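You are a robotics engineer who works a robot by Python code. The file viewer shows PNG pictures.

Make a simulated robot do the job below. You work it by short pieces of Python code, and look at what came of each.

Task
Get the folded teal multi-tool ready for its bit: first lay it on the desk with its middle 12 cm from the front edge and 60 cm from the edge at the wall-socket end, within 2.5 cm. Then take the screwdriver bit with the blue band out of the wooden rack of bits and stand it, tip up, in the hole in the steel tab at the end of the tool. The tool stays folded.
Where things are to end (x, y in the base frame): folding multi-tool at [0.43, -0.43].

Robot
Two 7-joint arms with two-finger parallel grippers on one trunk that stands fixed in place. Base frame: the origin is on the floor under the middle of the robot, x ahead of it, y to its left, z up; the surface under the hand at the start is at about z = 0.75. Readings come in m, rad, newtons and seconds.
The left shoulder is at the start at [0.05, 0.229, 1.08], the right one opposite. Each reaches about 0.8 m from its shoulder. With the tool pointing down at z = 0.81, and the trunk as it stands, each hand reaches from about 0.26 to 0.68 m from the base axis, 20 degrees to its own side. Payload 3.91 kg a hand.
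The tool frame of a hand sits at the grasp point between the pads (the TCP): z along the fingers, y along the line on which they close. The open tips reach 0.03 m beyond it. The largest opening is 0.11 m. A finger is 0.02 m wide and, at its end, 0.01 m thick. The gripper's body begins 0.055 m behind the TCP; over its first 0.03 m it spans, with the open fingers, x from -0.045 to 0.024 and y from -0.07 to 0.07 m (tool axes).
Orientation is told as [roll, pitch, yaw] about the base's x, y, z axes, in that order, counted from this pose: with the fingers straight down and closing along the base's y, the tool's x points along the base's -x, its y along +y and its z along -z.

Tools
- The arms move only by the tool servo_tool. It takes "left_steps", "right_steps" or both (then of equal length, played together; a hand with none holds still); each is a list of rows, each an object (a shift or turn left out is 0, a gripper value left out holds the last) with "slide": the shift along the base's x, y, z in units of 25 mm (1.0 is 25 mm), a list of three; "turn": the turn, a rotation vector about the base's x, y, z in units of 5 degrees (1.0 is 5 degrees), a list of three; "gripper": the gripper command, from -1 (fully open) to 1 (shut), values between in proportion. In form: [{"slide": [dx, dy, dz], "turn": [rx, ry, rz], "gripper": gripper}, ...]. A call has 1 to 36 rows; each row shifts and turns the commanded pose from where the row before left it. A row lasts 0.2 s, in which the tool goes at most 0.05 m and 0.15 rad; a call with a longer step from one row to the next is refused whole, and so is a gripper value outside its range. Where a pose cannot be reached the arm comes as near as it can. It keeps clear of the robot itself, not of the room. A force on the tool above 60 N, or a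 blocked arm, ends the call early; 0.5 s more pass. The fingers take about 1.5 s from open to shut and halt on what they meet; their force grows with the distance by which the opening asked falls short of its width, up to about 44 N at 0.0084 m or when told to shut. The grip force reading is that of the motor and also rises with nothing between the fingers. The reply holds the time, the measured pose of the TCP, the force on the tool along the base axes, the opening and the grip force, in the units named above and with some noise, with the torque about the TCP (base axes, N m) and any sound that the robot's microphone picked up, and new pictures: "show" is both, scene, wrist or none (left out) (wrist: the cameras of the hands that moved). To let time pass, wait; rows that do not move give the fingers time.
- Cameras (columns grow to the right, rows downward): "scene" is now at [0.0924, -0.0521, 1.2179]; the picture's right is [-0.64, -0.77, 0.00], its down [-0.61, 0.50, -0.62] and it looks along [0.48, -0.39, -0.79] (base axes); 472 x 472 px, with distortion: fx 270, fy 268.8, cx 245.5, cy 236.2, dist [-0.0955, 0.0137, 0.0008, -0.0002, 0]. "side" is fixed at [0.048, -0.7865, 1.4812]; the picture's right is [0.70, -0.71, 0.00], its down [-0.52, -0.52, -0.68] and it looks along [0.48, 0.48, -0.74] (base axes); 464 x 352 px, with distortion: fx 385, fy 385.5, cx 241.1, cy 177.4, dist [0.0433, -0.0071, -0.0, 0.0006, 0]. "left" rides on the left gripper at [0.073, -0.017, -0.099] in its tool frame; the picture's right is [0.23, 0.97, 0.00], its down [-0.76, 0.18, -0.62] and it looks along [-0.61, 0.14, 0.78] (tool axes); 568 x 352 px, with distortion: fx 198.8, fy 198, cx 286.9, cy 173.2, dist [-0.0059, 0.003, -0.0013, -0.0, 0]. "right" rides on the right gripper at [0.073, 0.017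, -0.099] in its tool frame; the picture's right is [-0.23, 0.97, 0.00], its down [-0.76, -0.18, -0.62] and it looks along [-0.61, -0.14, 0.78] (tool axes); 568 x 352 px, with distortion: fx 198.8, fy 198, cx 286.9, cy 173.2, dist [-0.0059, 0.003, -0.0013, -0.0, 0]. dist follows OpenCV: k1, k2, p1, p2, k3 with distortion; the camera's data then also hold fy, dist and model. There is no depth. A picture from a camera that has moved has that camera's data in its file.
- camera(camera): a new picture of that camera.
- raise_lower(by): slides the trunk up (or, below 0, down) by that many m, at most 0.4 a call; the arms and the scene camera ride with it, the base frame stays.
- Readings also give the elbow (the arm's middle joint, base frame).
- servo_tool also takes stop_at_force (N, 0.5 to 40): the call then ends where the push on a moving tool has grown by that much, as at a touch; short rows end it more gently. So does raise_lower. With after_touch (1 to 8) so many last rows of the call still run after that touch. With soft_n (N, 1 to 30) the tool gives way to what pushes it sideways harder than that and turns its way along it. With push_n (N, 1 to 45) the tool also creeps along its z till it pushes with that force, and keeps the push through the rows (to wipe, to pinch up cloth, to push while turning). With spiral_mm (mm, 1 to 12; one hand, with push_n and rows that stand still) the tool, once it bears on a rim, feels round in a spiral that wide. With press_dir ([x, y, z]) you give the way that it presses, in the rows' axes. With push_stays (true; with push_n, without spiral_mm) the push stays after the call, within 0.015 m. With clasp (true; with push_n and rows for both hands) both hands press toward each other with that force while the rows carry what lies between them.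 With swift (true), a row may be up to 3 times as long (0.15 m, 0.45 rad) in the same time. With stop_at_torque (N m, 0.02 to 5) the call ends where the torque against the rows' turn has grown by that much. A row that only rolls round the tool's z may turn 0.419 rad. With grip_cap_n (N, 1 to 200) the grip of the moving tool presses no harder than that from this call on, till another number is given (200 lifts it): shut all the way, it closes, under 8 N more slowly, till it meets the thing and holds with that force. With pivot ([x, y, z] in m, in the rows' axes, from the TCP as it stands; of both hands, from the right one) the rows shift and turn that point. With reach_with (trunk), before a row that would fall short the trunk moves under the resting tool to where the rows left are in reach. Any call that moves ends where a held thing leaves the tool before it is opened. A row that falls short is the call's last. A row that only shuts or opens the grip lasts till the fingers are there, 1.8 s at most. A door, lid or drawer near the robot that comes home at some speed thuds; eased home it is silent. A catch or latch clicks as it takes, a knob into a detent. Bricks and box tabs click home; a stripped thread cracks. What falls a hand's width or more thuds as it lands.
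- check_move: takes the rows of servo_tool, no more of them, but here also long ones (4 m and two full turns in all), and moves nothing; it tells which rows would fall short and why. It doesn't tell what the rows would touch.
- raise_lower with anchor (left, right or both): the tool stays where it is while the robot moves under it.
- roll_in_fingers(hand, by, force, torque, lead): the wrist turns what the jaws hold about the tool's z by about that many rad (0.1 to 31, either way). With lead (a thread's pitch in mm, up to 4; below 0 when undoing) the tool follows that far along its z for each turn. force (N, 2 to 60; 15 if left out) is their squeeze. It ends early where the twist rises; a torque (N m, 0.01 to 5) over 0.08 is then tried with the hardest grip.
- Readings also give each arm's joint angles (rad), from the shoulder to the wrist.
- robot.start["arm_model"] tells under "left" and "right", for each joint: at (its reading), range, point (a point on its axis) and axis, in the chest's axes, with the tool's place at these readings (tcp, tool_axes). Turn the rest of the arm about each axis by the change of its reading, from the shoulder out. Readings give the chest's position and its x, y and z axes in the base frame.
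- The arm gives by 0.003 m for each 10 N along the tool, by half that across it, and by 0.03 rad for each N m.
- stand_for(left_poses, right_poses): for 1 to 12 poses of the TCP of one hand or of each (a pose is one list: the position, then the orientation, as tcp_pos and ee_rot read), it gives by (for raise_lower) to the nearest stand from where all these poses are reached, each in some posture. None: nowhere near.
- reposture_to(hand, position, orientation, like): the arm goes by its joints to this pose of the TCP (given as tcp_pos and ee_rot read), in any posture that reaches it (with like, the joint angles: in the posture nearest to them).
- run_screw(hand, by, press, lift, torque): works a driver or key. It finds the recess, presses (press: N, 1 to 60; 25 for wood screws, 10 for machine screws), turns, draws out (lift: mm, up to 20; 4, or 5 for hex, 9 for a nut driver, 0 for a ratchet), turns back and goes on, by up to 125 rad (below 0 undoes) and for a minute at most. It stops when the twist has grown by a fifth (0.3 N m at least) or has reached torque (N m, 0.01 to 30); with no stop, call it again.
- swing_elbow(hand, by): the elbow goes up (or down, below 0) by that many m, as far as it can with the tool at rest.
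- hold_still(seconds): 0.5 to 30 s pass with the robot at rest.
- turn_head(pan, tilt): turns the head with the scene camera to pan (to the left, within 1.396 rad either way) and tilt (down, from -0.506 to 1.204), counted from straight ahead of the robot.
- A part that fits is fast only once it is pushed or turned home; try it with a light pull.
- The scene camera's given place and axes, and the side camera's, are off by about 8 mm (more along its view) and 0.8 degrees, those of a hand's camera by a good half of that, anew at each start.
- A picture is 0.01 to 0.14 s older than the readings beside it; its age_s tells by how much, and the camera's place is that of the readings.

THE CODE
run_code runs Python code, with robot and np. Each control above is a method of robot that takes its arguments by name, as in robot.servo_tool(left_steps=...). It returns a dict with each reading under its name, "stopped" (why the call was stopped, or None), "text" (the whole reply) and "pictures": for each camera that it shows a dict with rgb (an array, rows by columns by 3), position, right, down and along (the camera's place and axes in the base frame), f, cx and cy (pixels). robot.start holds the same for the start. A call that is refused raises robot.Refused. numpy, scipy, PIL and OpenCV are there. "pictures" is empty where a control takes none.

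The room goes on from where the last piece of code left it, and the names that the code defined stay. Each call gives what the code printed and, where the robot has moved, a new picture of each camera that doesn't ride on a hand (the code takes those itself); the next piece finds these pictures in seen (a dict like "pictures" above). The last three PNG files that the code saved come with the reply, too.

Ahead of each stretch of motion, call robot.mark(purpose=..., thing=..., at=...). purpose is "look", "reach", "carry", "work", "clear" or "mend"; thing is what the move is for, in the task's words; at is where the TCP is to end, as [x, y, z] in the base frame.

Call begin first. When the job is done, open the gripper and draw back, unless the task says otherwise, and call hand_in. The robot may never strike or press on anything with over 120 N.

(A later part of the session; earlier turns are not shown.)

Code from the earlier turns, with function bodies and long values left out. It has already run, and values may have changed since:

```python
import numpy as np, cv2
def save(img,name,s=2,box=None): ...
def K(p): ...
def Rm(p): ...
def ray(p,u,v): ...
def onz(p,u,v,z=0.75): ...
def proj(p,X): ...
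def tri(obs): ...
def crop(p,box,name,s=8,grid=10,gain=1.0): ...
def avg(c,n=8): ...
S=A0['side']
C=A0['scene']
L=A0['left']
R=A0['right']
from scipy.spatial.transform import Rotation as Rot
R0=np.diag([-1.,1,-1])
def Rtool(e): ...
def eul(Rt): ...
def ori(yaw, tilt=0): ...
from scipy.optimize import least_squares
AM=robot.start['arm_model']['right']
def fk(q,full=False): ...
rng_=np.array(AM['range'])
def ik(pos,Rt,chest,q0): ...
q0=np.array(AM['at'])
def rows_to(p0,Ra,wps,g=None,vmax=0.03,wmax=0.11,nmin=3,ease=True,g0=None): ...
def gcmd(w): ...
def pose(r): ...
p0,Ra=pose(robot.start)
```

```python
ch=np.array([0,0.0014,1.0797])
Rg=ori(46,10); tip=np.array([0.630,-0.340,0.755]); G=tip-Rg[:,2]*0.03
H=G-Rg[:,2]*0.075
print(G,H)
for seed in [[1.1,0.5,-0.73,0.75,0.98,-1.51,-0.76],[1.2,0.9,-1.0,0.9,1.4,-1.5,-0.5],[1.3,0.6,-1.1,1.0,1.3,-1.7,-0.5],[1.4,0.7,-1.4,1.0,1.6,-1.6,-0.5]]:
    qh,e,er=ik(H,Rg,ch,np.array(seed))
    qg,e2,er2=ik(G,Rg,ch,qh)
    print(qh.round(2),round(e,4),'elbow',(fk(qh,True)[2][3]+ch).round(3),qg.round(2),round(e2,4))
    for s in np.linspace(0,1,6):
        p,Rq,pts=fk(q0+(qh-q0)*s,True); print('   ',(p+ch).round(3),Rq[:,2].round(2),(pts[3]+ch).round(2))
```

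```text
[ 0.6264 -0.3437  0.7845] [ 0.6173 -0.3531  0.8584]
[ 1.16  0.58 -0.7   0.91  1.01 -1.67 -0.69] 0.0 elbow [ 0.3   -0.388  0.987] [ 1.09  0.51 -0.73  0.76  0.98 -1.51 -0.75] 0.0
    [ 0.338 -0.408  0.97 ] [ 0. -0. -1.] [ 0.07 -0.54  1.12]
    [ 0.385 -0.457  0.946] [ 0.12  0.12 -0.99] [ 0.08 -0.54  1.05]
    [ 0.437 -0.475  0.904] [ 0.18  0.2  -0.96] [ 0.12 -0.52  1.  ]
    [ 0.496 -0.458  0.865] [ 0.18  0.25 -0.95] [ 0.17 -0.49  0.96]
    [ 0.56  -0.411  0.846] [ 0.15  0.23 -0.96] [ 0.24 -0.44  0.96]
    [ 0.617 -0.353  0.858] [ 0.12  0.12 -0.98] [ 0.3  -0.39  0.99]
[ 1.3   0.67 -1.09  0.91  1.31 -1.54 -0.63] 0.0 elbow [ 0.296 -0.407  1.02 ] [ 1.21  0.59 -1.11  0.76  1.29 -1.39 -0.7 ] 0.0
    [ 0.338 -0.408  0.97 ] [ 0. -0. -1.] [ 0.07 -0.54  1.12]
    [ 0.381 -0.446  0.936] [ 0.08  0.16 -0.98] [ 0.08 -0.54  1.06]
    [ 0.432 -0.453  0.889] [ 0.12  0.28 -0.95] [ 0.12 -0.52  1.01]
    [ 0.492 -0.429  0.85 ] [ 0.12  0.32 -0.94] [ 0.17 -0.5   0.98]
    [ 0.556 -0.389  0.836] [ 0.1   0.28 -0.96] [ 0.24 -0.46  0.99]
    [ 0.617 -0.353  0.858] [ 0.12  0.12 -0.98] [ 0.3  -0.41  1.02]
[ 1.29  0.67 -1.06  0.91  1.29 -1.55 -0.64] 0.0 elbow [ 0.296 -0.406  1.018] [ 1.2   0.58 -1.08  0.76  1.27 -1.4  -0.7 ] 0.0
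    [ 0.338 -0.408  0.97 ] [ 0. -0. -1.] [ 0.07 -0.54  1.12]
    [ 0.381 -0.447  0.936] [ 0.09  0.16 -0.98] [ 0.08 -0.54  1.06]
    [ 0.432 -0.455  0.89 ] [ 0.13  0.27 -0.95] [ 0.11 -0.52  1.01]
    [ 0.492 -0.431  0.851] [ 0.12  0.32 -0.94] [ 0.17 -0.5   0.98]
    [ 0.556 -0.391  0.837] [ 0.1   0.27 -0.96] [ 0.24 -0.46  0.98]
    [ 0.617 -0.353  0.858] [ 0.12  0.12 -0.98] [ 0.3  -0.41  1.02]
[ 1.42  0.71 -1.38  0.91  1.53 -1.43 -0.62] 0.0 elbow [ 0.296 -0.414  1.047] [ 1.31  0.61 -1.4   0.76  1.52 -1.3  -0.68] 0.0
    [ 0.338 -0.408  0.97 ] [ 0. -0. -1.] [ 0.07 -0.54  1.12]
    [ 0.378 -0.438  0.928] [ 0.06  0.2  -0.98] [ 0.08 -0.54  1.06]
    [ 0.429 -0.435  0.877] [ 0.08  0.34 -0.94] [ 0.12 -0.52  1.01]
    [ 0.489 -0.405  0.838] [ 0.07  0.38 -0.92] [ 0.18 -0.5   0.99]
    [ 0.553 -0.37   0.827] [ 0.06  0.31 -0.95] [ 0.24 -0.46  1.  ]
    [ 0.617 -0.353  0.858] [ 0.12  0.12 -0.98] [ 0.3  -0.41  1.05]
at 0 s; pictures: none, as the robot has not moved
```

```python
robot.mark(purpose='reach',thing='folded teal multi-tool',at=G.tolist())
qh,_,_=ik(H,Rg,ch,np.array([1.2,0.62,-0.85,0.91,1.12,-1.62,-0.67]))
r=robot.reposture_to(hand='right',position=H.tolist(),orientation=eul(Rg).tolist(),like=qh.tolist())
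print(r['text'])
def avg(c,n=8):
    rs=[robot.camera(camera=c) for _ in range(n)]
    ps=[q['pictures'][c] for q in rs]
    p=dict(ps[-1]); p['rgbf']=np.mean([q['rgb'].astype(float) for q in ps],0); p['rgb']=np.clip(p['rgbf']+.5,0,255).astype(np.uint8)
    for k in ['position','right','down','along']: p[k]=np.mean([q[k] for q in ps],0)
    p['pos_sd']=np.std([q['position'] for q in ps],0)
    if 'right_tcp_pos' in rs[0]:
        p['tcp']=np.mean([q['right_tcp_pos'] for q in rs],0); p['Rt']=Rtool(np.mean([q['right_ee_rot'] for q in rs],0))
        p['w']=np.mean([q['right_gripper_width'] for q in rs])
    return p
V1=avg('right',10); print({k:v for k,v in V1.items() if 'rgb' not in k})
save(V1['rgb'],'c1.png',2.5)
```

```text
time: 2.7
left_tcp_pos: [0.4777, -0.0513, 1.0583]
left_ee_rot: [-0.002, -0.002, 0.002]
left_force: [-0.1, 0.1, -0.9]
left_moment: [-0.01, -0.01, 0.01]
left_gripper_width: 0.1097
left_grasp_force: 0.0
left_joint angles: [1.843, -0.009, -1.4, 1.115, -1.395, 1.838, -1.969]
left_elbow: [0.3464, 0.2058, 1.1679]
right_tcp_pos: [0.6177, -0.353, 0.8582]
right_ee_rot: [0.001, -0.173, 0.804]
right_force: [-0.6, -0.3, -0.3]
right_moment: [-0.01, -0.01, 0.01]
right_gripper_width: 0.1101
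right_grasp_force: 0.1
right_joint angles: [1.194, 0.609, -0.808, 0.906, 1.1, -1.639, -0.674]
right_elbow: [0.3001, -0.3948, 0.9975]
trunk travel left (down, up): [-0.3, 0.203]
chest position: [0.0001, 0.0015, 1.0796]
chest axes: [[1.0, 0.0, -0.0001], [0.0, 1.0, -0.0001], [0.0001, 0.0001, 1.0]]
head pan, tilt: [-0.691, 0.902]
{'position': array([ 0.5438, -0.4049,  0.9428]), 'right': array([-0.5483,  0.8353,  0.041 ]), 'down': array([0.574 , 0.3402, 0.7448]), 'along': array([ 0.6081,  0.4319, -0.666 ]), 'f': 198.8, 'cx': 286.9, 'cy': 173.2, 'fy': 198.0, 'dist': array([-0.0059,  0.003 , -0.0013, -0.    ,  0.    ]), 'model': 'radial', 'age_s': 0.026, 'pos_sd': array([0., 0., 0.])}
at 3 s; pictures: scene, side, c1.png
```

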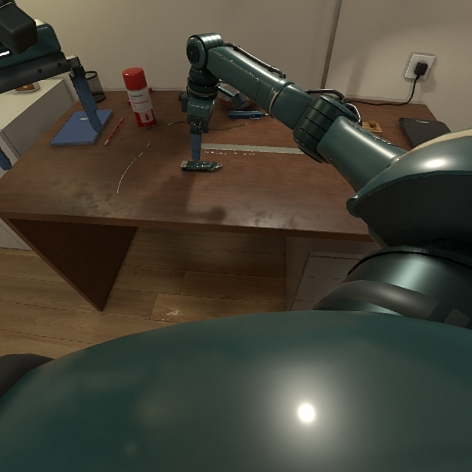

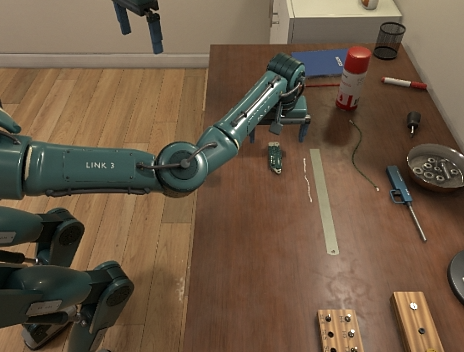

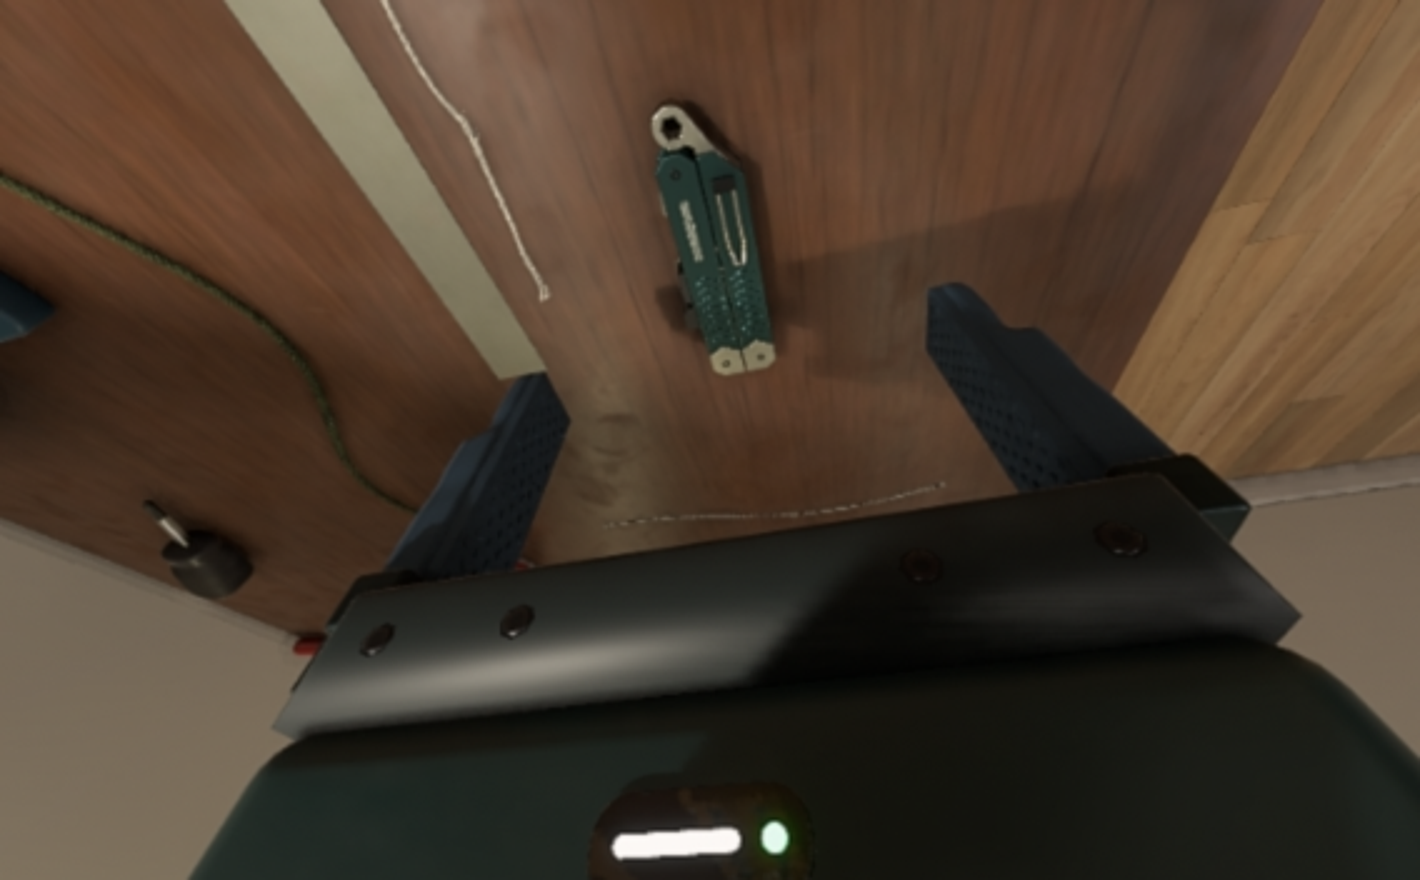

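```python
V1['tcp'],V1['Rt']=pose(r); R['tcp'],R['Rt']=pose(robot.start)
print(robot.camera(camera='right').keys())
crop(V1,(245,30,330,160),'c1.png',9,gain=1.6)
crop(V1,(180,135,250,235),'c2.png',10,gain=2.5)
crop(V1,(355,100,455,200),'c3.png',10,gain=2.5)
for V in (R,V1):
    print(V['Rt'].T@(V['position']-V['tcp']),(Rm(V)@V['Rt']))
def tp(V,x): return V['tcp']+V['Rt']@np.array(x)
for y in (-.055,.055):
    for x in (.01,-.01): print(x,y,proj(V1,tp(V1,[x,y,.03])))
```

```text
dict_keys(['stopped', 'text', 'taken', 'pictures'])
[ 0.0744  0.0184 -0.0991] [[-0.2277  0.9738  0.0021]
 [-0.762  -0.1768 -0.6229]
 [-0.6063 -0.1434  0.7823]]
[ 0.0728  0.0173 -0.0986] [[-0.2249  0.9744 -0.0014]
 [-0.7619 -0.1767 -0.6231]
 [-0.6074 -0.139   0.7821]]
0.01 -0.055 [[211.3978 147.1739]]
-0.01 -0.055 [[222.6517 167.893 ]]
0.01 0.055 [[362.3518 115.3483]]
-0.01 0.055 [[362.1904 140.901 ]]
at 3 s; pictures: c1.png, c2.png, c3.png
```

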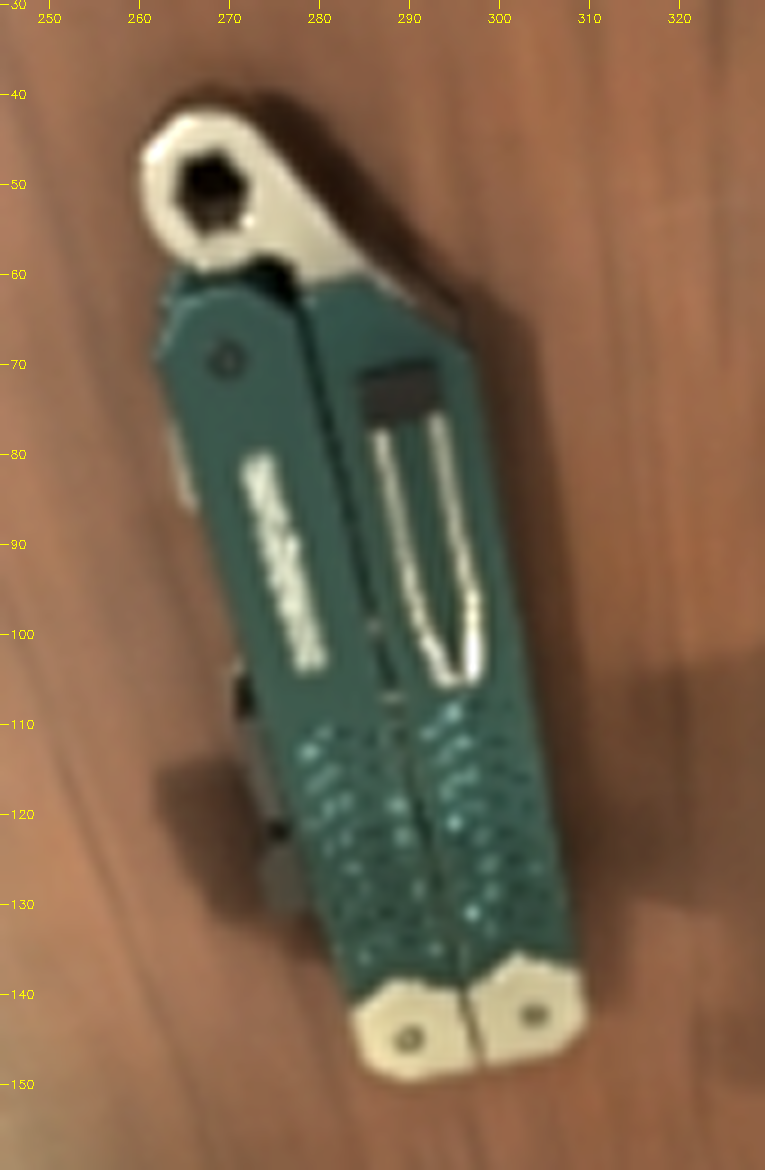

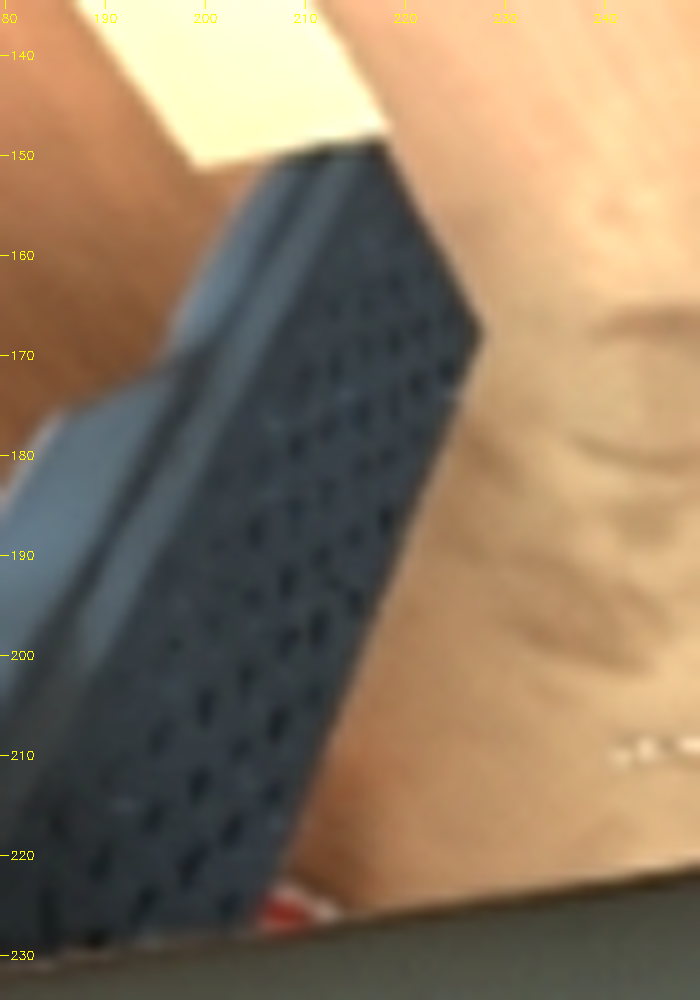

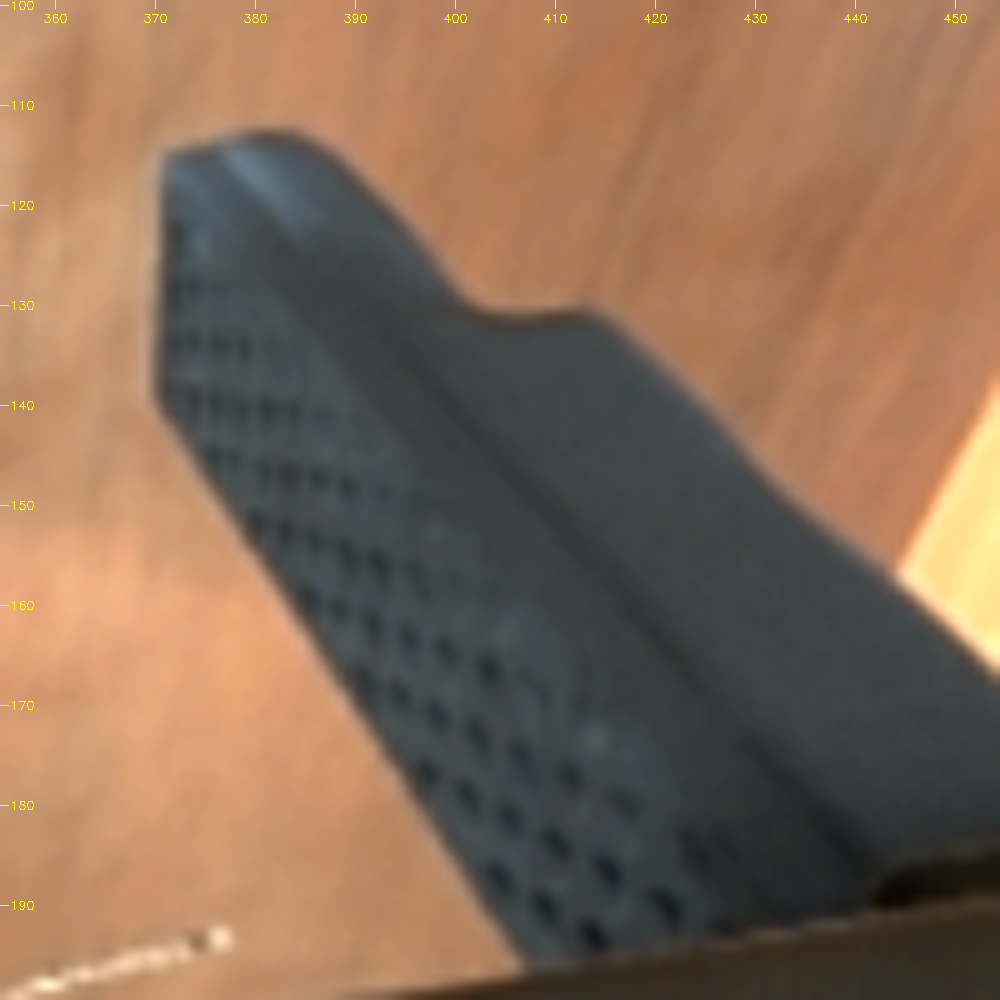

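```python
# nominal mount (camera in tool frame)
Rc_nom=np.array([[-0.2262,0.9741,0.0],[-0.762,-0.1768,-0.623],[-0.6068,-0.1410,0.7822]])
u_,s_,vt_=np.linalg.svd(Rc_nom);Rc_nom=u_@vt_
tc_nom=np.array([0.073,0.017,-0.099])
def orth(M): u,s,v=np.linalg.svd(M); return u@v
def corr(p,d):
    q=dict(p); Rw=orth(Rm(p)); q['position']=p['position']+Rw.T@d[:3]
    Rn=Rot.from_rotvec(d[3:6]).as_matrix()@Rw
    q['right'],q['down'],q['along']=Rn; return q
def toolcam(d):
    q=dict(V1); q['position']=tc_nom; q['right'],q['down'],q['along']=Rc_nom; return corr(q,d)
def hand_from_cam(p):
    Rt=orth(Rm(p)).T@Rc_nom; return p['position']-Rt@tc_nom,Rt
crop(R,(315,185,365,215),'c1.png',16,gain=1.5)
crop(R,(210,175,320,225),'c2.png',10,gain=1.3)
crop(V1,(190,100,240,160),'c3.png',12,gain=1.0)
```

```text
at 3 s; pictures: c1.png, c2.png, c3.png
```

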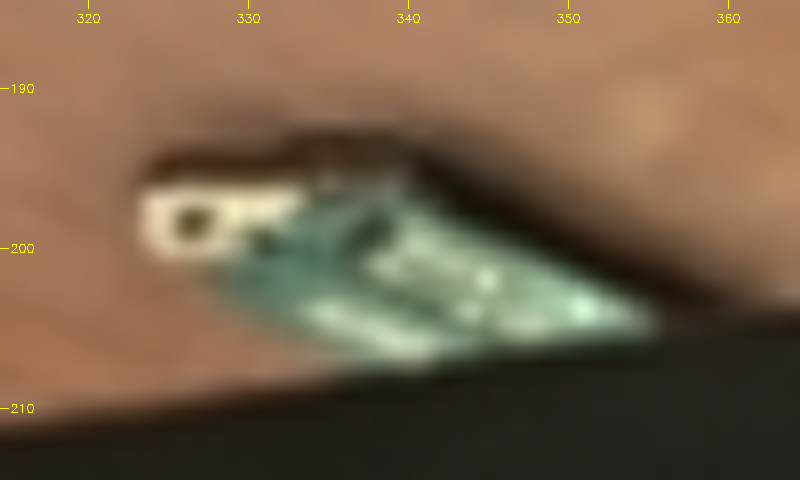

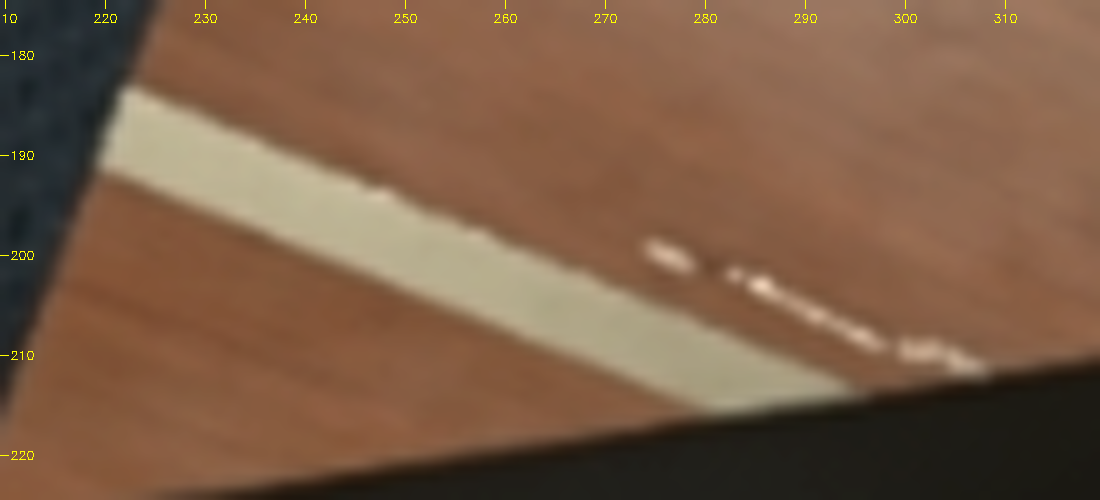

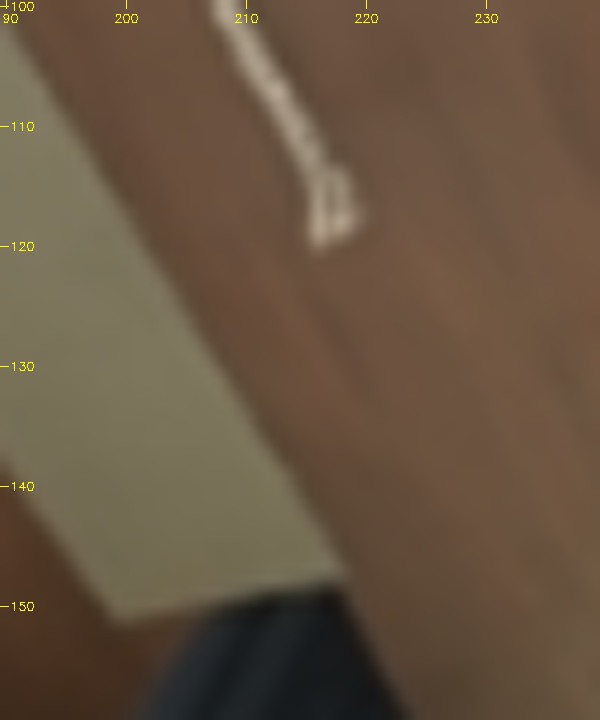

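```python
views={'R':(R,'r'),'V1':(V1,'r'),'L':(L,'l'),'S':(S,'s'),'C':(C,'c')}
obs={'hole':{'R':(326.5,198.4),'V1':(268.0,50.6),'L':(109.4,90.0),'S':(278.06,170.9),'C':(219.06,164.4)},
 'rivf':{'V1':(290.0,145.0),'L':(151.9,130.9),'S':(276.4,143.0),'C':(184.3,161.5)},
 'rivn':{'V1':(303.9,142.4),'L':(156.8,127.1),'S':(270.9,143.1),'C':(182.75,164.7)},
 'clip':{'R':(337.7,199.0),'V1':(288.8,73.3),'L':(121.8,95.3),'S':(272.3,164.7)},
 'd_rul1':{'V1':(199.3,151.7),'S':(318.7,148.7),'L':(123.5,149)},
 'd_rul2':{'V1':(218.4,147.6),'S':(309.6,148.7),'L':(130.5,144.3)},
 'd_scr':{'V1':(217.3,118.8),'L':(118.8,128.0),'S':(303.8,158.3)},
 'd_scr2':{'R':(274.3,199),'L':(43,65),'S':(310.7,201.3)},
 'eh1':{'R':(113.5,134.8),'S':(330.1,334.1),'C':(366,158)},
}
fing=[((1,-1),(217.3,148.3)),((-1,-1),(227.8,168.0)),((1,1),(370.7,115.0)),((-1,1),(369.8,139.3))]
names=list(obs)
def BA():
    X0=np.array([tri([(views[v][0],*uv) for v,uv in obs[n].items()])[0] for n in names])
    def unpack(x): return {k:x[6*i:6*i+6] for i,k in enumerate('rlsc')},x[24],x[25],x[26:].reshape(-1,3)
    def f(x):
        D,hw,zd,X=unpack(x); res=[]
        for k in 'rlsc':
            st,sr=(0.003,np.radians(0.3)) if k in 'rl' else (0.005,np.radians(0.5))
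            res+=list(D[k][:3]/st)+list(D[k][3:]/sr)
        cv={v:corr(p,D[k]) for v,(p,k) in views.items()}
        for n,Xi in zip(names,X):
            for v,uv in obs[n].items(): res+=list((proj(cv[v],Xi)[0]-uv)/0.5)
            if n.startswith('d_'): res.append((Xi[2]-zd)/0.0007)
        tcm=toolcam(D['r'])
        for (sx,sy),uv in fing: res+=list((proj(tcm,[sx*hw,sy*0.055,0.03])[0]-uv)/0.6)
        res.append((hw-0.0095)/0.001);res.append((zd-0.75)/0.005)
        return np.array(res)
    s=least_squares(f,np.r_[np.zeros(24),0.0095,0.75,X0.ravel()],x_scale=0.001)
    return unpack(s.x),s
(D,hw,zd,X),s=BA()
print(D,hw,zd,s.cost,len(s.fun)); 
for n,x in zip(names,X): print(n,x)
print(np.sqrt(np.diag(np.linalg.inv(s.jac.T@s.jac)))[[0,1,2,3,4,5,24,25,26,27,28]])
V1c=corr(V1,D['r']); zt=X[1][2]
E={n:onz(V1c,*uv,zt) for n,uv in dict(tabend=(267,41.5),l1=(261.8,69),l2=(283.5,142),r1=(297,69),r2=(309.5,140),end=(298,148.3),s1=(277.7,63),s2=(296,139),pr1=(270.3,104),pr2=(274,130)).items()}
ax=E['s2']-E['s1']; print('axis',np.degrees(np.arctan2(ax[1],ax[0])), [np.degrees(np.arctan2(*(E[b]-E[a])[1::-1])) for a,b in (('l1','l2'),('r1','r2'))])
ax/=np.linalg.norm(ax); ay=np.cross([0,0,1],ax)
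for n,x in E.items(): print(n,x,round((x-E['end'])@ax,4),round((x-E['end'])@ay,4))
```

```text
{'r': array([-0.0043, -0.0005,  0.0022,  0.002 , -0.0005, -0.0053]), 'l': array([-0.0009,  0.0012, -0.0012, -0.0023,  0.0018,  0.0057]), 's': array([ 0.0025,  0.0027,  0.0011,  0.0078, -0.0017,  0.0041]), 'c': array([ 0.0021,  0.0048, -0.0019,  0.0094, -0.0034, -0.0075])} 0.009417179903835901 0.7464696150945239 11.319852382175553 102
hole [ 0.5967 -0.3839  0.7572]
rivf [ 0.6674 -0.3154  0.7622]
rivn [ 0.656  -0.3038  0.7622]
clip [ 0.6013 -0.3606  0.7604]
d_rul1 [ 0.7465 -0.4011  0.7467]
d_rul2 [ 0.7285 -0.3825  0.7462]
d_scr [ 0.688  -0.3971  0.7466]
d_scr2 [ 0.583  -0.5001  0.7462]
eh1 [ 0.3525 -0.721   0.7613]
[0.0005 0.0006 0.0006 0.0035 0.0025 0.0028 0.0002 0.0018 0.0007 0.0005
 0.0018]
axis 45.71450152013479 [np.float64(45.37033794331517), np.float64(45.69415949807088)]
tabend [ 0.5903 -0.3884  0.7622] -0.1135 -0.0039
l1 [ 0.6102 -0.3823  0.7622] -0.0953 -0.014
l2 [ 0.6675 -0.3243  0.7622] -0.0137 -0.0145
r1 [ 0.5944 -0.3571  0.7622] -0.0883 0.015
r2 [ 0.6497 -0.3003  0.7622] -0.009 0.015
end [ 0.6668 -0.3044  0.7622] 0.0 0.0
s1 [ 0.599  -0.3734  0.7622] -0.0967 0.0003
s2 [ 0.6565 -0.3145  0.7622] -0.0143 0.0003
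pr1 [ 0.6344 -0.3604  0.7622] -0.0628 -0.0159
pr2 [ 0.6588 -0.342   0.7622] -0.0325 -0.0206
at 3 s; pictures: none, as the robot has not moved
```

```python
pc,Rc=hand_from_cam(V1); print(pc,eul(Rc))
Rg=ori(45.6,10)
gp=E['end']-0.071*ax+0.0003*ay
tip=np.array([gp[0],gp[1],0.7525])+0.0008*ax
G=tip-Rg[:,2]*0.03; print(G)
rows=rows_to(pc,Rc,[(G,Rg)],g=gcmd(0.055),vmax=0.016)
print(len(rows),robot.check_move(right_steps=rows)['text'])
robot.mark(purpose='reach',thing='folded teal multi-tool',at=G.tolist())
r=robot.servo_tool(right_steps=rows)
def rep(r): print({k:r.get(k) for k in ['time','stopped','right_tcp_pos','right_ee_rot','right_force','right_moment','right_gripper_width','right_grasp_force','right_joint angles','right_elbow','chest position']}); print([l for l in r['text'].split('\n') if not l.startswith(('left_','right_','chest','head','trunk','time'))])
rep(r)
V2=avg('right',8); V2['tcp'],V2['Rt']=pose(r); pc2,Rc2=hand_from_cam(V2); print(pc2,eul(Rc2))
crop(V2,(200,40,400,240),'c1.png',6,gain=1.6)
```

```text
[ 0.6176 -0.3524  0.8579] [ 0.0021 -0.1735  0.8054]
[ 0.6139 -0.3581  0.782 ]
7 every row is in reach
{'time': 4.3, 'stopped': None, 'right_tcp_pos': [0.6144, -0.3594, 0.7809], 'right_ee_rot': [0.002, -0.173, 0.793], 'right_force': [-0.6, -0.1, 0.4], 'right_moment': [-0.01, -0.01, 0.0], 'right_gripper_width': 0.0547, 'right_grasp_force': 0.1, 'right_joint angles': [1.079, 0.588, -0.806, 0.836, 1.073, -1.491, -0.719], 'right_elbow': [0.2913, -0.3868, 0.9645], 'chest position': [-0.0, 0.0014, 1.0796]}
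["right joints allow a turn about the tool's z of: [3.84, -2.269]"]
[ 0.6139 -0.3593  0.7807] [ 0.0018 -0.1732  0.7908]
at 4 s; pictures: scene, side, c1.png
```

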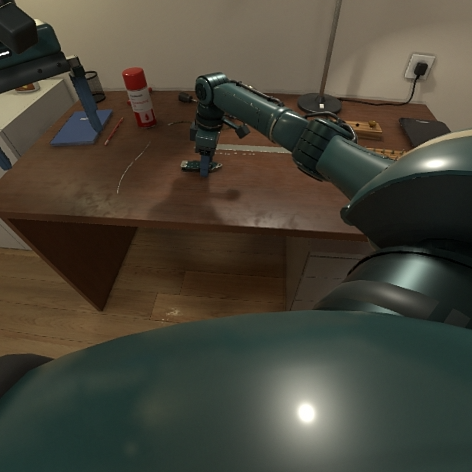

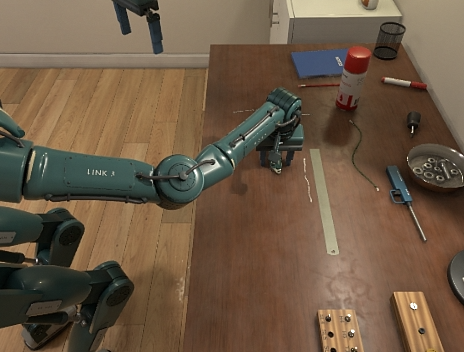

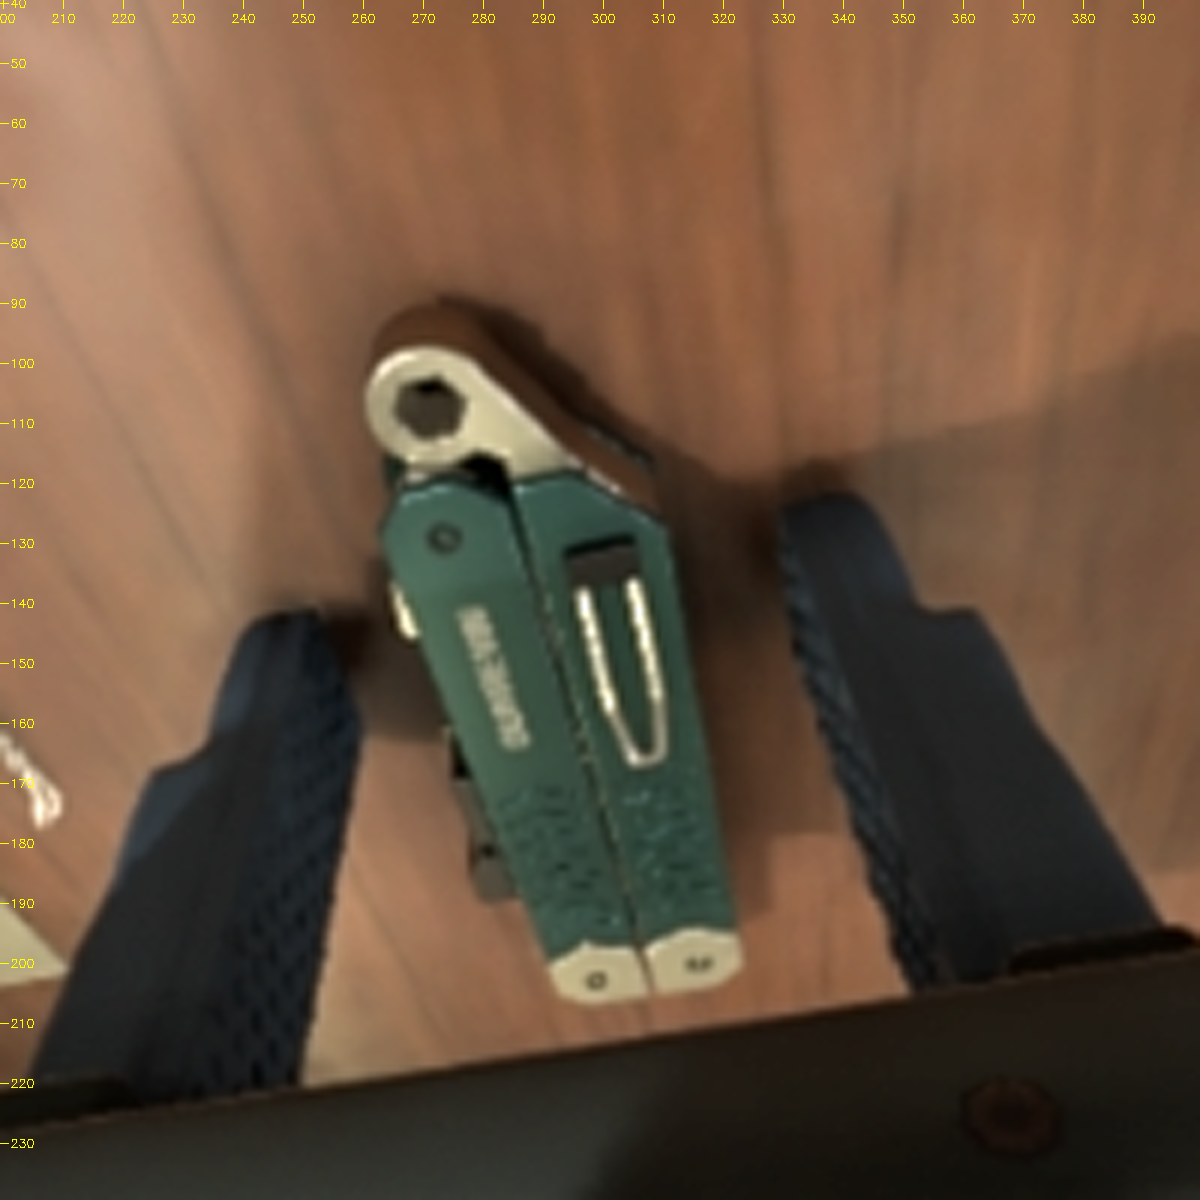

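```python
crop(V2,(252,85,302,135),'c1.png',20,gain=1.2,grid=5)
robot.mark(purpose='reach',thing='folded teal multi-tool',at=G.tolist())
r=robot.servo_tool(right_steps=[{'gripper':1.0}],grip_cap_n=25)
rep(r)
V3=avg('right',8); V3['tcp'],V3['Rt']=pose(r); pc3,Rc3=hand_from_cam(V3); print(pc3,eul(Rc3))
crop(V3,(200,40,400,240),'c2.png',5,gain=1.6)
```

```text
{'time': 6.0, 'stopped': None, 'right_tcp_pos': [0.6143, -0.3594, 0.7811], 'right_ee_rot': [0.002, -0.173, 0.793], 'right_force': [-0.5, -0.3, 0.7], 'right_moment': [0.02, 0.03, 0.01], 'right_gripper_width': 0.0299, 'right_grasp_force': 25.8, 'right_joint angles': [1.079, 0.588, -0.806, 0.838, 1.073, -1.491, -0.719], 'right_elbow': [0.2913, -0.3868, 0.9645], 'chest position': [-0.0, 0.0014, 1.0796]}
["right joints allow a turn about the tool's z of: [3.84, -2.269]"]
[ 0.6139 -0.3593  0.781 ] [ 0.001  -0.1734  0.7912]
at 6 s; pictures: scene, side, c1.png, c2.png
```

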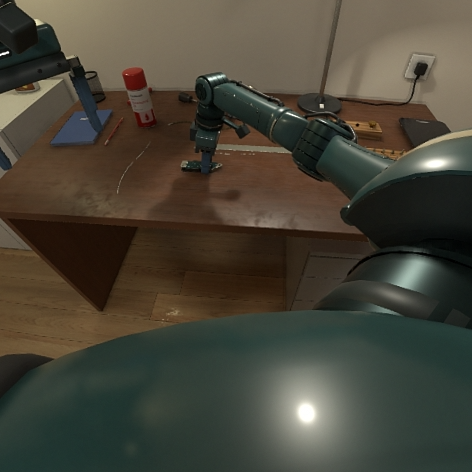

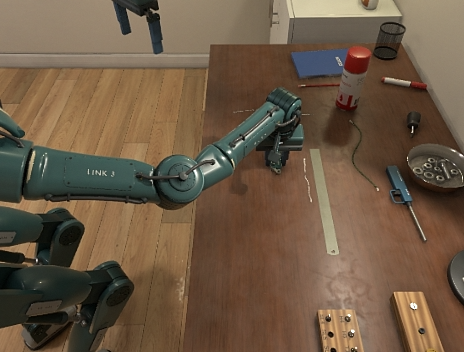

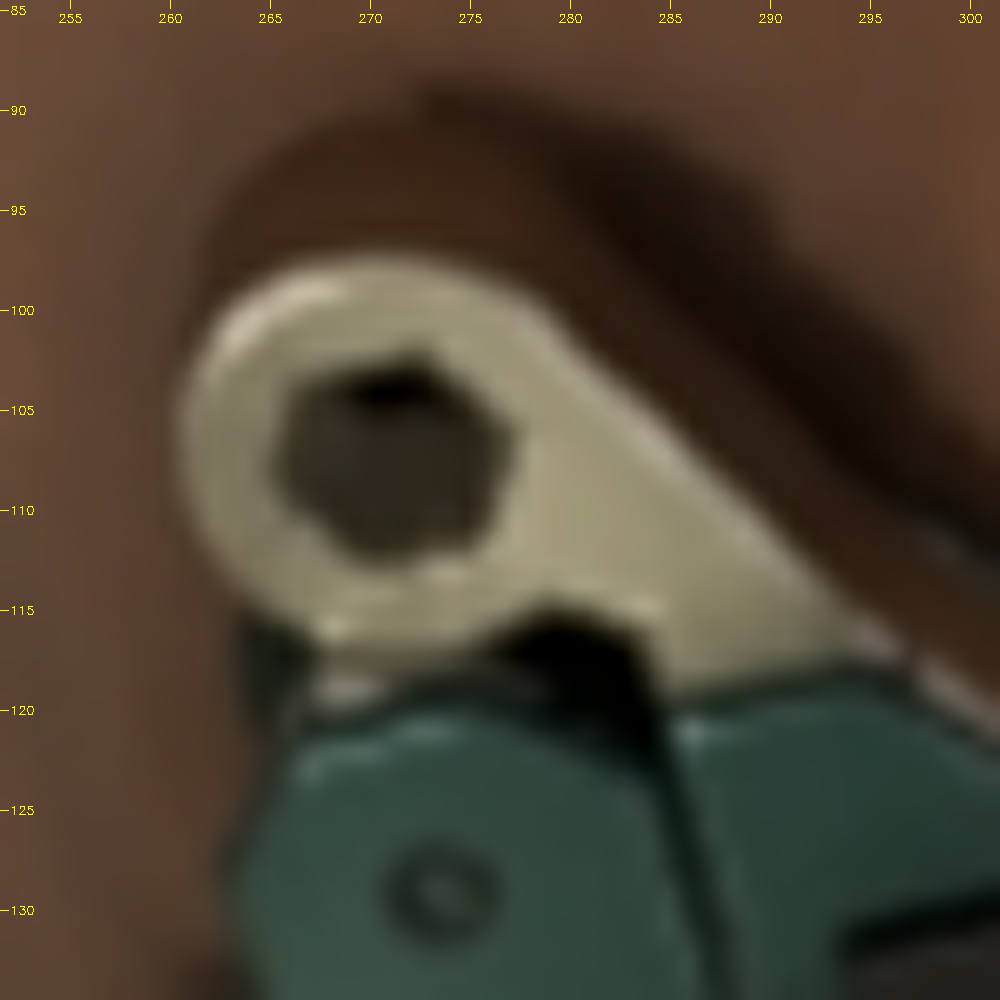

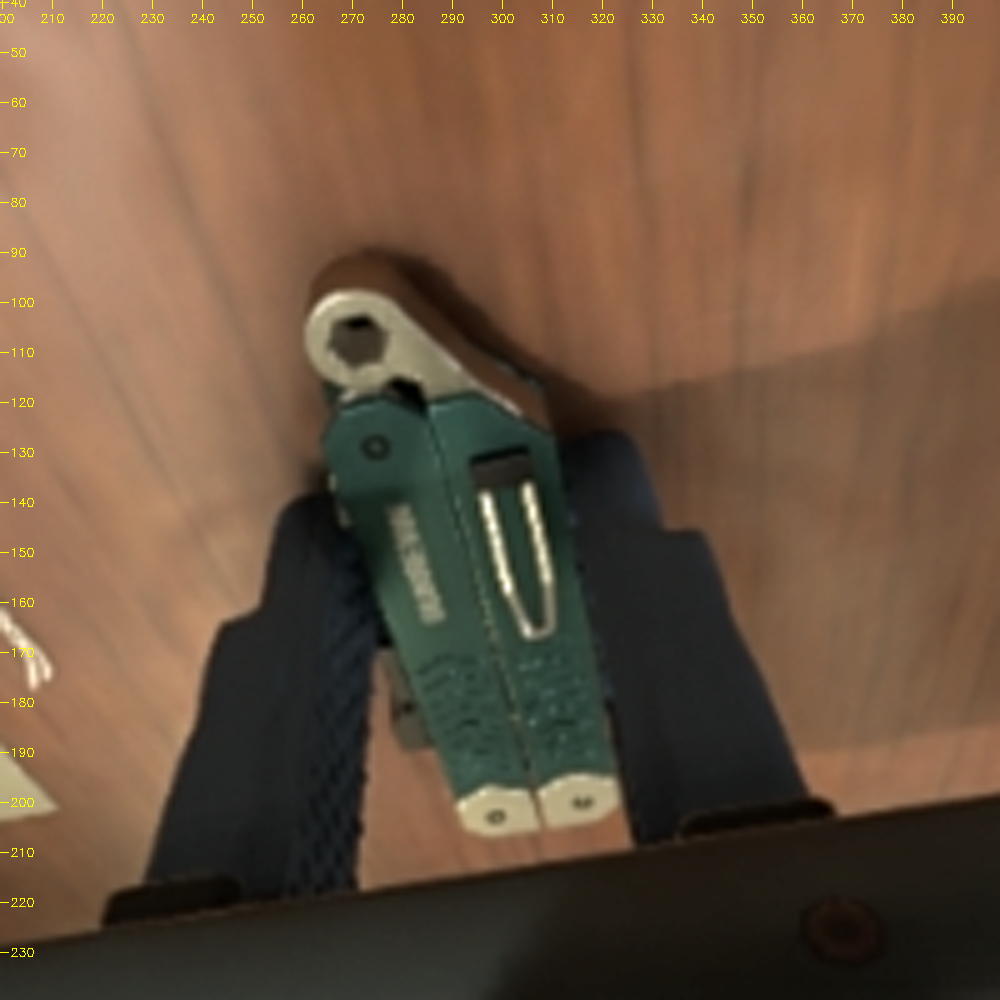

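```python
from scipy.ndimage import map_coordinates, gaussian_filter
def gray(p): return p['rgbf'].mean(2)
def rect(p,c,z,half=0.012,res=0.0001,ang=0,color=False):
    n=int(2*half/res)+1; g=np.linspace(-half,half,n); a=np.radians(ang)
    ex=np.array([np.cos(a),np.sin(a),0]);ey=np.array([-np.sin(a),np.cos(a),0])
    XX,YY=np.meshgrid(g,-g); W=np.array([c[0],c[1],z])+XX[...,None]*ex+YY[...,None]*ey
    uv=proj(p,W.reshape(-1,3)).reshape(n,n,2)
    im=np.stack([map_coordinates(p['rgbf'][...,k],[uv[...,1],uv[...,0]],order=3) for k in range(3)],-1)
    return np.clip(im,0,255)
def fit_hex(p,c0,z,ang0=0,verbose=True):
    # radial edge points of the hole: half level between inside and the bright ring
    g=gray(p); c=np.array(c0[:2],float)
    for it in range(3):
        pts=[]
        for th in np.radians(np.arange(0,360,5)):
            rr=np.linspace(0.0015,0.0058,87); W=np.c_[c[0]+rr*np.cos(th),c[1]+rr*np.sin(th),np.full_like(rr,z)]
            uv=proj(p,W); v=map_coordinates(g,[uv[:,1],uv[:,0]],order=3)
            dv=np.gradient(v); i=np.argmax(dv[10:-5])+10
            w=np.clip(dv[max(i-14,0):i+15],0,None)**2; pts.append(c+np.array([np.cos(th),np.sin(th)])*(w@rr[max(i-14,0):i+15]/w.sum()))
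        pts=np.array(pts)
        def f(x):
            d=pts-x[:2]; n=np.array([[np.cos(x[3]+k*np.pi/3),np.sin(x[3]+k*np.pi/3)] for k in range(6)])
            return ((d@n.T).max(1)-x[2])*1000
        best=min((least_squares(f,[c[0],c[1],0.0036,np.radians(a)],x_scale=[1e-3,1e-3,1e-3,.1],loss='soft_l1',f_scale=.15) for a in (0,20,40)),key=lambda s:s.cost)
        c=best.x[:2]
    x=best.x
    if verbose: print('hex centre',x[:2].round(5),'AF mm',round(x[2]*2000,2),'flat normal deg',round(np.degrees(x[3])%60,1),'rms',round(np.sqrt(np.mean(best.fun**2)),3),'px',proj(p,[x[0],x[1],z])[0].round(2))
    return x,proj(p,[x[0],x[1],z])[0]
for V in (V1,V2,V3):
    Vc=corr(V,D['r']); uv0=(268,50.6) if V is V1 else (271,107.7)
    x,uv=fit_hex(Vc,onz(Vc,*uv0,0.758),0.758); V['hole']=uv
views['V2']=(V2,'r')
obs['hole']['V1']=tuple(V1['hole']);obs['hole']['V2']=tuple(V2['hole'])
obs['rivf']['V2']=(298.9,202.8);obs['rivn']['V2']=(316.0,200.1)
obs['riv3']={'V1':(269.7,69.4),'V2':(273.5,129.2),'L':(114.0,96.3)}
obs['d_rul2']['V2']=(211.0,201.6); obs['d_scr']['V2']=(207.5,175.8)
names=list(obs)
(D,hw,zd,X),s=BA()
print(D,hw,zd,s.cost,len(s.fun)); 
for n,x in zip(names,X): print(n,x)
Sc=corr(S,D['s']);Cc=corr(C,D['c']);Rc_=corr(R,D['r']);V1c=corr(V1,D['r'])
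ed=np.array([onz(Sc,210.3,44.5,zd),onz(Sc,200,160,zd),onz(Sc,183.5,350,zd),onz(Cc,150,221.5,zd),onz(Cc,330,232,zd),onz(Rc_,236,0,zd),onz(Rc_,370,108,zd),onz(V1c,529.5,0,zd),onz(V1c,447,155,zd)])
print(ed,(np.array([.43,-.43])-ed[:,:2])@np.array([.7071,-.7071]))
en=np.array([onz(Cc,425,104,zd),onz(Cc,438,119,zd)]);print(en,(np.array([.43,-.43])-en[:,:2])@np.array([.7071,.7071]))
```

```text
hex centre [ 0.5967 -0.384 ] AF mm 6.28 flat normal deg 42.0 rms 0.081 px [268.    51.05]
hex centre [ 0.5965 -0.3849] AF mm 6.38 flat normal deg 44.2 rms 0.354 px [271.17 107.7 ]
hex centre [ 0.5967 -0.3848] AF mm 6.4 flat normal deg 45.2 rms 0.286 px [271.16 107.81]
{'r': array([-0.0039, -0.0004,  0.0022,  0.0008,  0.0018, -0.002 ]), 'l': array([ 0.0002,  0.0013, -0.0012, -0.0021,  0.0016,  0.0066]), 's': array([ 0.0024,  0.0029,  0.0001,  0.0084, -0.0024,  0.0061]), 'c': array([ 0.0018,  0.0054, -0.0033,  0.0098, -0.0044, -0.0046])} 0.009416808466142176 0.7452258315763268 14.704359427138906 118
hole [ 0.5976 -0.3841  0.7557]
rivf [ 0.6685 -0.3151  0.7604]
rivn [ 0.657  -0.3035  0.7604]
clip [ 0.6019 -0.3605  0.759 ]
d_rul1 [ 0.7481 -0.4012  0.7455]
d_rul2 [ 0.73   -0.3827  0.7449]
d_scr [ 0.6895 -0.3975  0.7455]
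d_scr2 [ 0.584  -0.5007  0.7449]
eh1 [ 0.3527 -0.7224  0.7615]
riv3 [ 0.6081 -0.3765  0.7592]
[[ 0.9085  0.22    0.7452]
 [ 0.4873 -0.2044  0.7452]
 [ 0.1477 -0.5493  0.7452]
 [ 0.5426 -0.1408  0.7452]
 [ 0.2528 -0.4382  0.7452]
 [ 0.2363 -0.4541  0.7452]
 [ 0.4123 -0.2915  0.7452]
 [ 0.4613 -0.2284  0.7452]
 [ 0.5796 -0.1068  0.7452]] [0.1213 0.119  0.1153 0.1248 0.1195 0.1199 0.1105 0.1204 0.1228]
[[ 0.421  -1.269   0.7452]
 [ 0.3316 -1.1912  0.7452]] [0.5997 0.6079]
at 6 s; pictures: none, as the robot has not moved
```

```python
mid=np.array([0.6679,-0.3041,0])-0.054*ax
dl=np.array([0.43-mid[0],-0.43-mid[1],0]);print(mid,dl)
Pl=pc3+dl
up=np.array([0,0,1.])
rows=rows_to(pc3,Rc3,[(pc3+up*0.035+dl*0.03,Rc3),(pc3+up*0.045+dl*0.5,Rc3),(Pl+up*0.035-dl*0.03,Rc3),(Pl+up*0.006,Rc3)],vmax=0.025)
print(len(rows),robot.check_move(right_steps=rows)['text'])
robot.mark(purpose='carry',thing='folded teal multi-tool',at=Pl.tolist())
r=robot.servo_tool(right_steps=rows,show='wrist'); rep(r)
V4=avg('right',6); V4['tcp'],V4['Rt']=pose(r); pc4,Rc4=hand_from_cam(V4); print(pc4,eul(Rc4))
crop(V4,(200,40,400,240),'c2.png',5,gain=1.6)
```

```text
[ 0.6302 -0.3428  0.    ] [-0.2002 -0.0872  0.    ]
13 every row is in reach
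{'time': 9.0, 'stopped': None, 'right_tcp_pos': [0.4139, -0.4462, 0.7884], 'right_ee_rot': [0.002, -0.171, 0.793], 'right_force': [-0.2, -0.1, -1.7], 'right_moment': [-0.05, 0.07, 0.01], 'right_gripper_width': 0.0298, 'right_grasp_force': 26.0, 'right_joint angles': [0.471, 1.361, -0.639, 1.714, 1.452, -1.295, -0.543], 'right_elbow': [0.1002, -0.5295, 1.0156], 'chest position': [-0.0004, 0.0006, 1.0784]}
["right joints allow a turn about the tool's z of: [3.491, -2.443]"]
[ 0.4128 -0.446   0.7873] [ 0.0022 -0.1727  0.7919]
at 9 s; pictures: scene, side, c2.png
```

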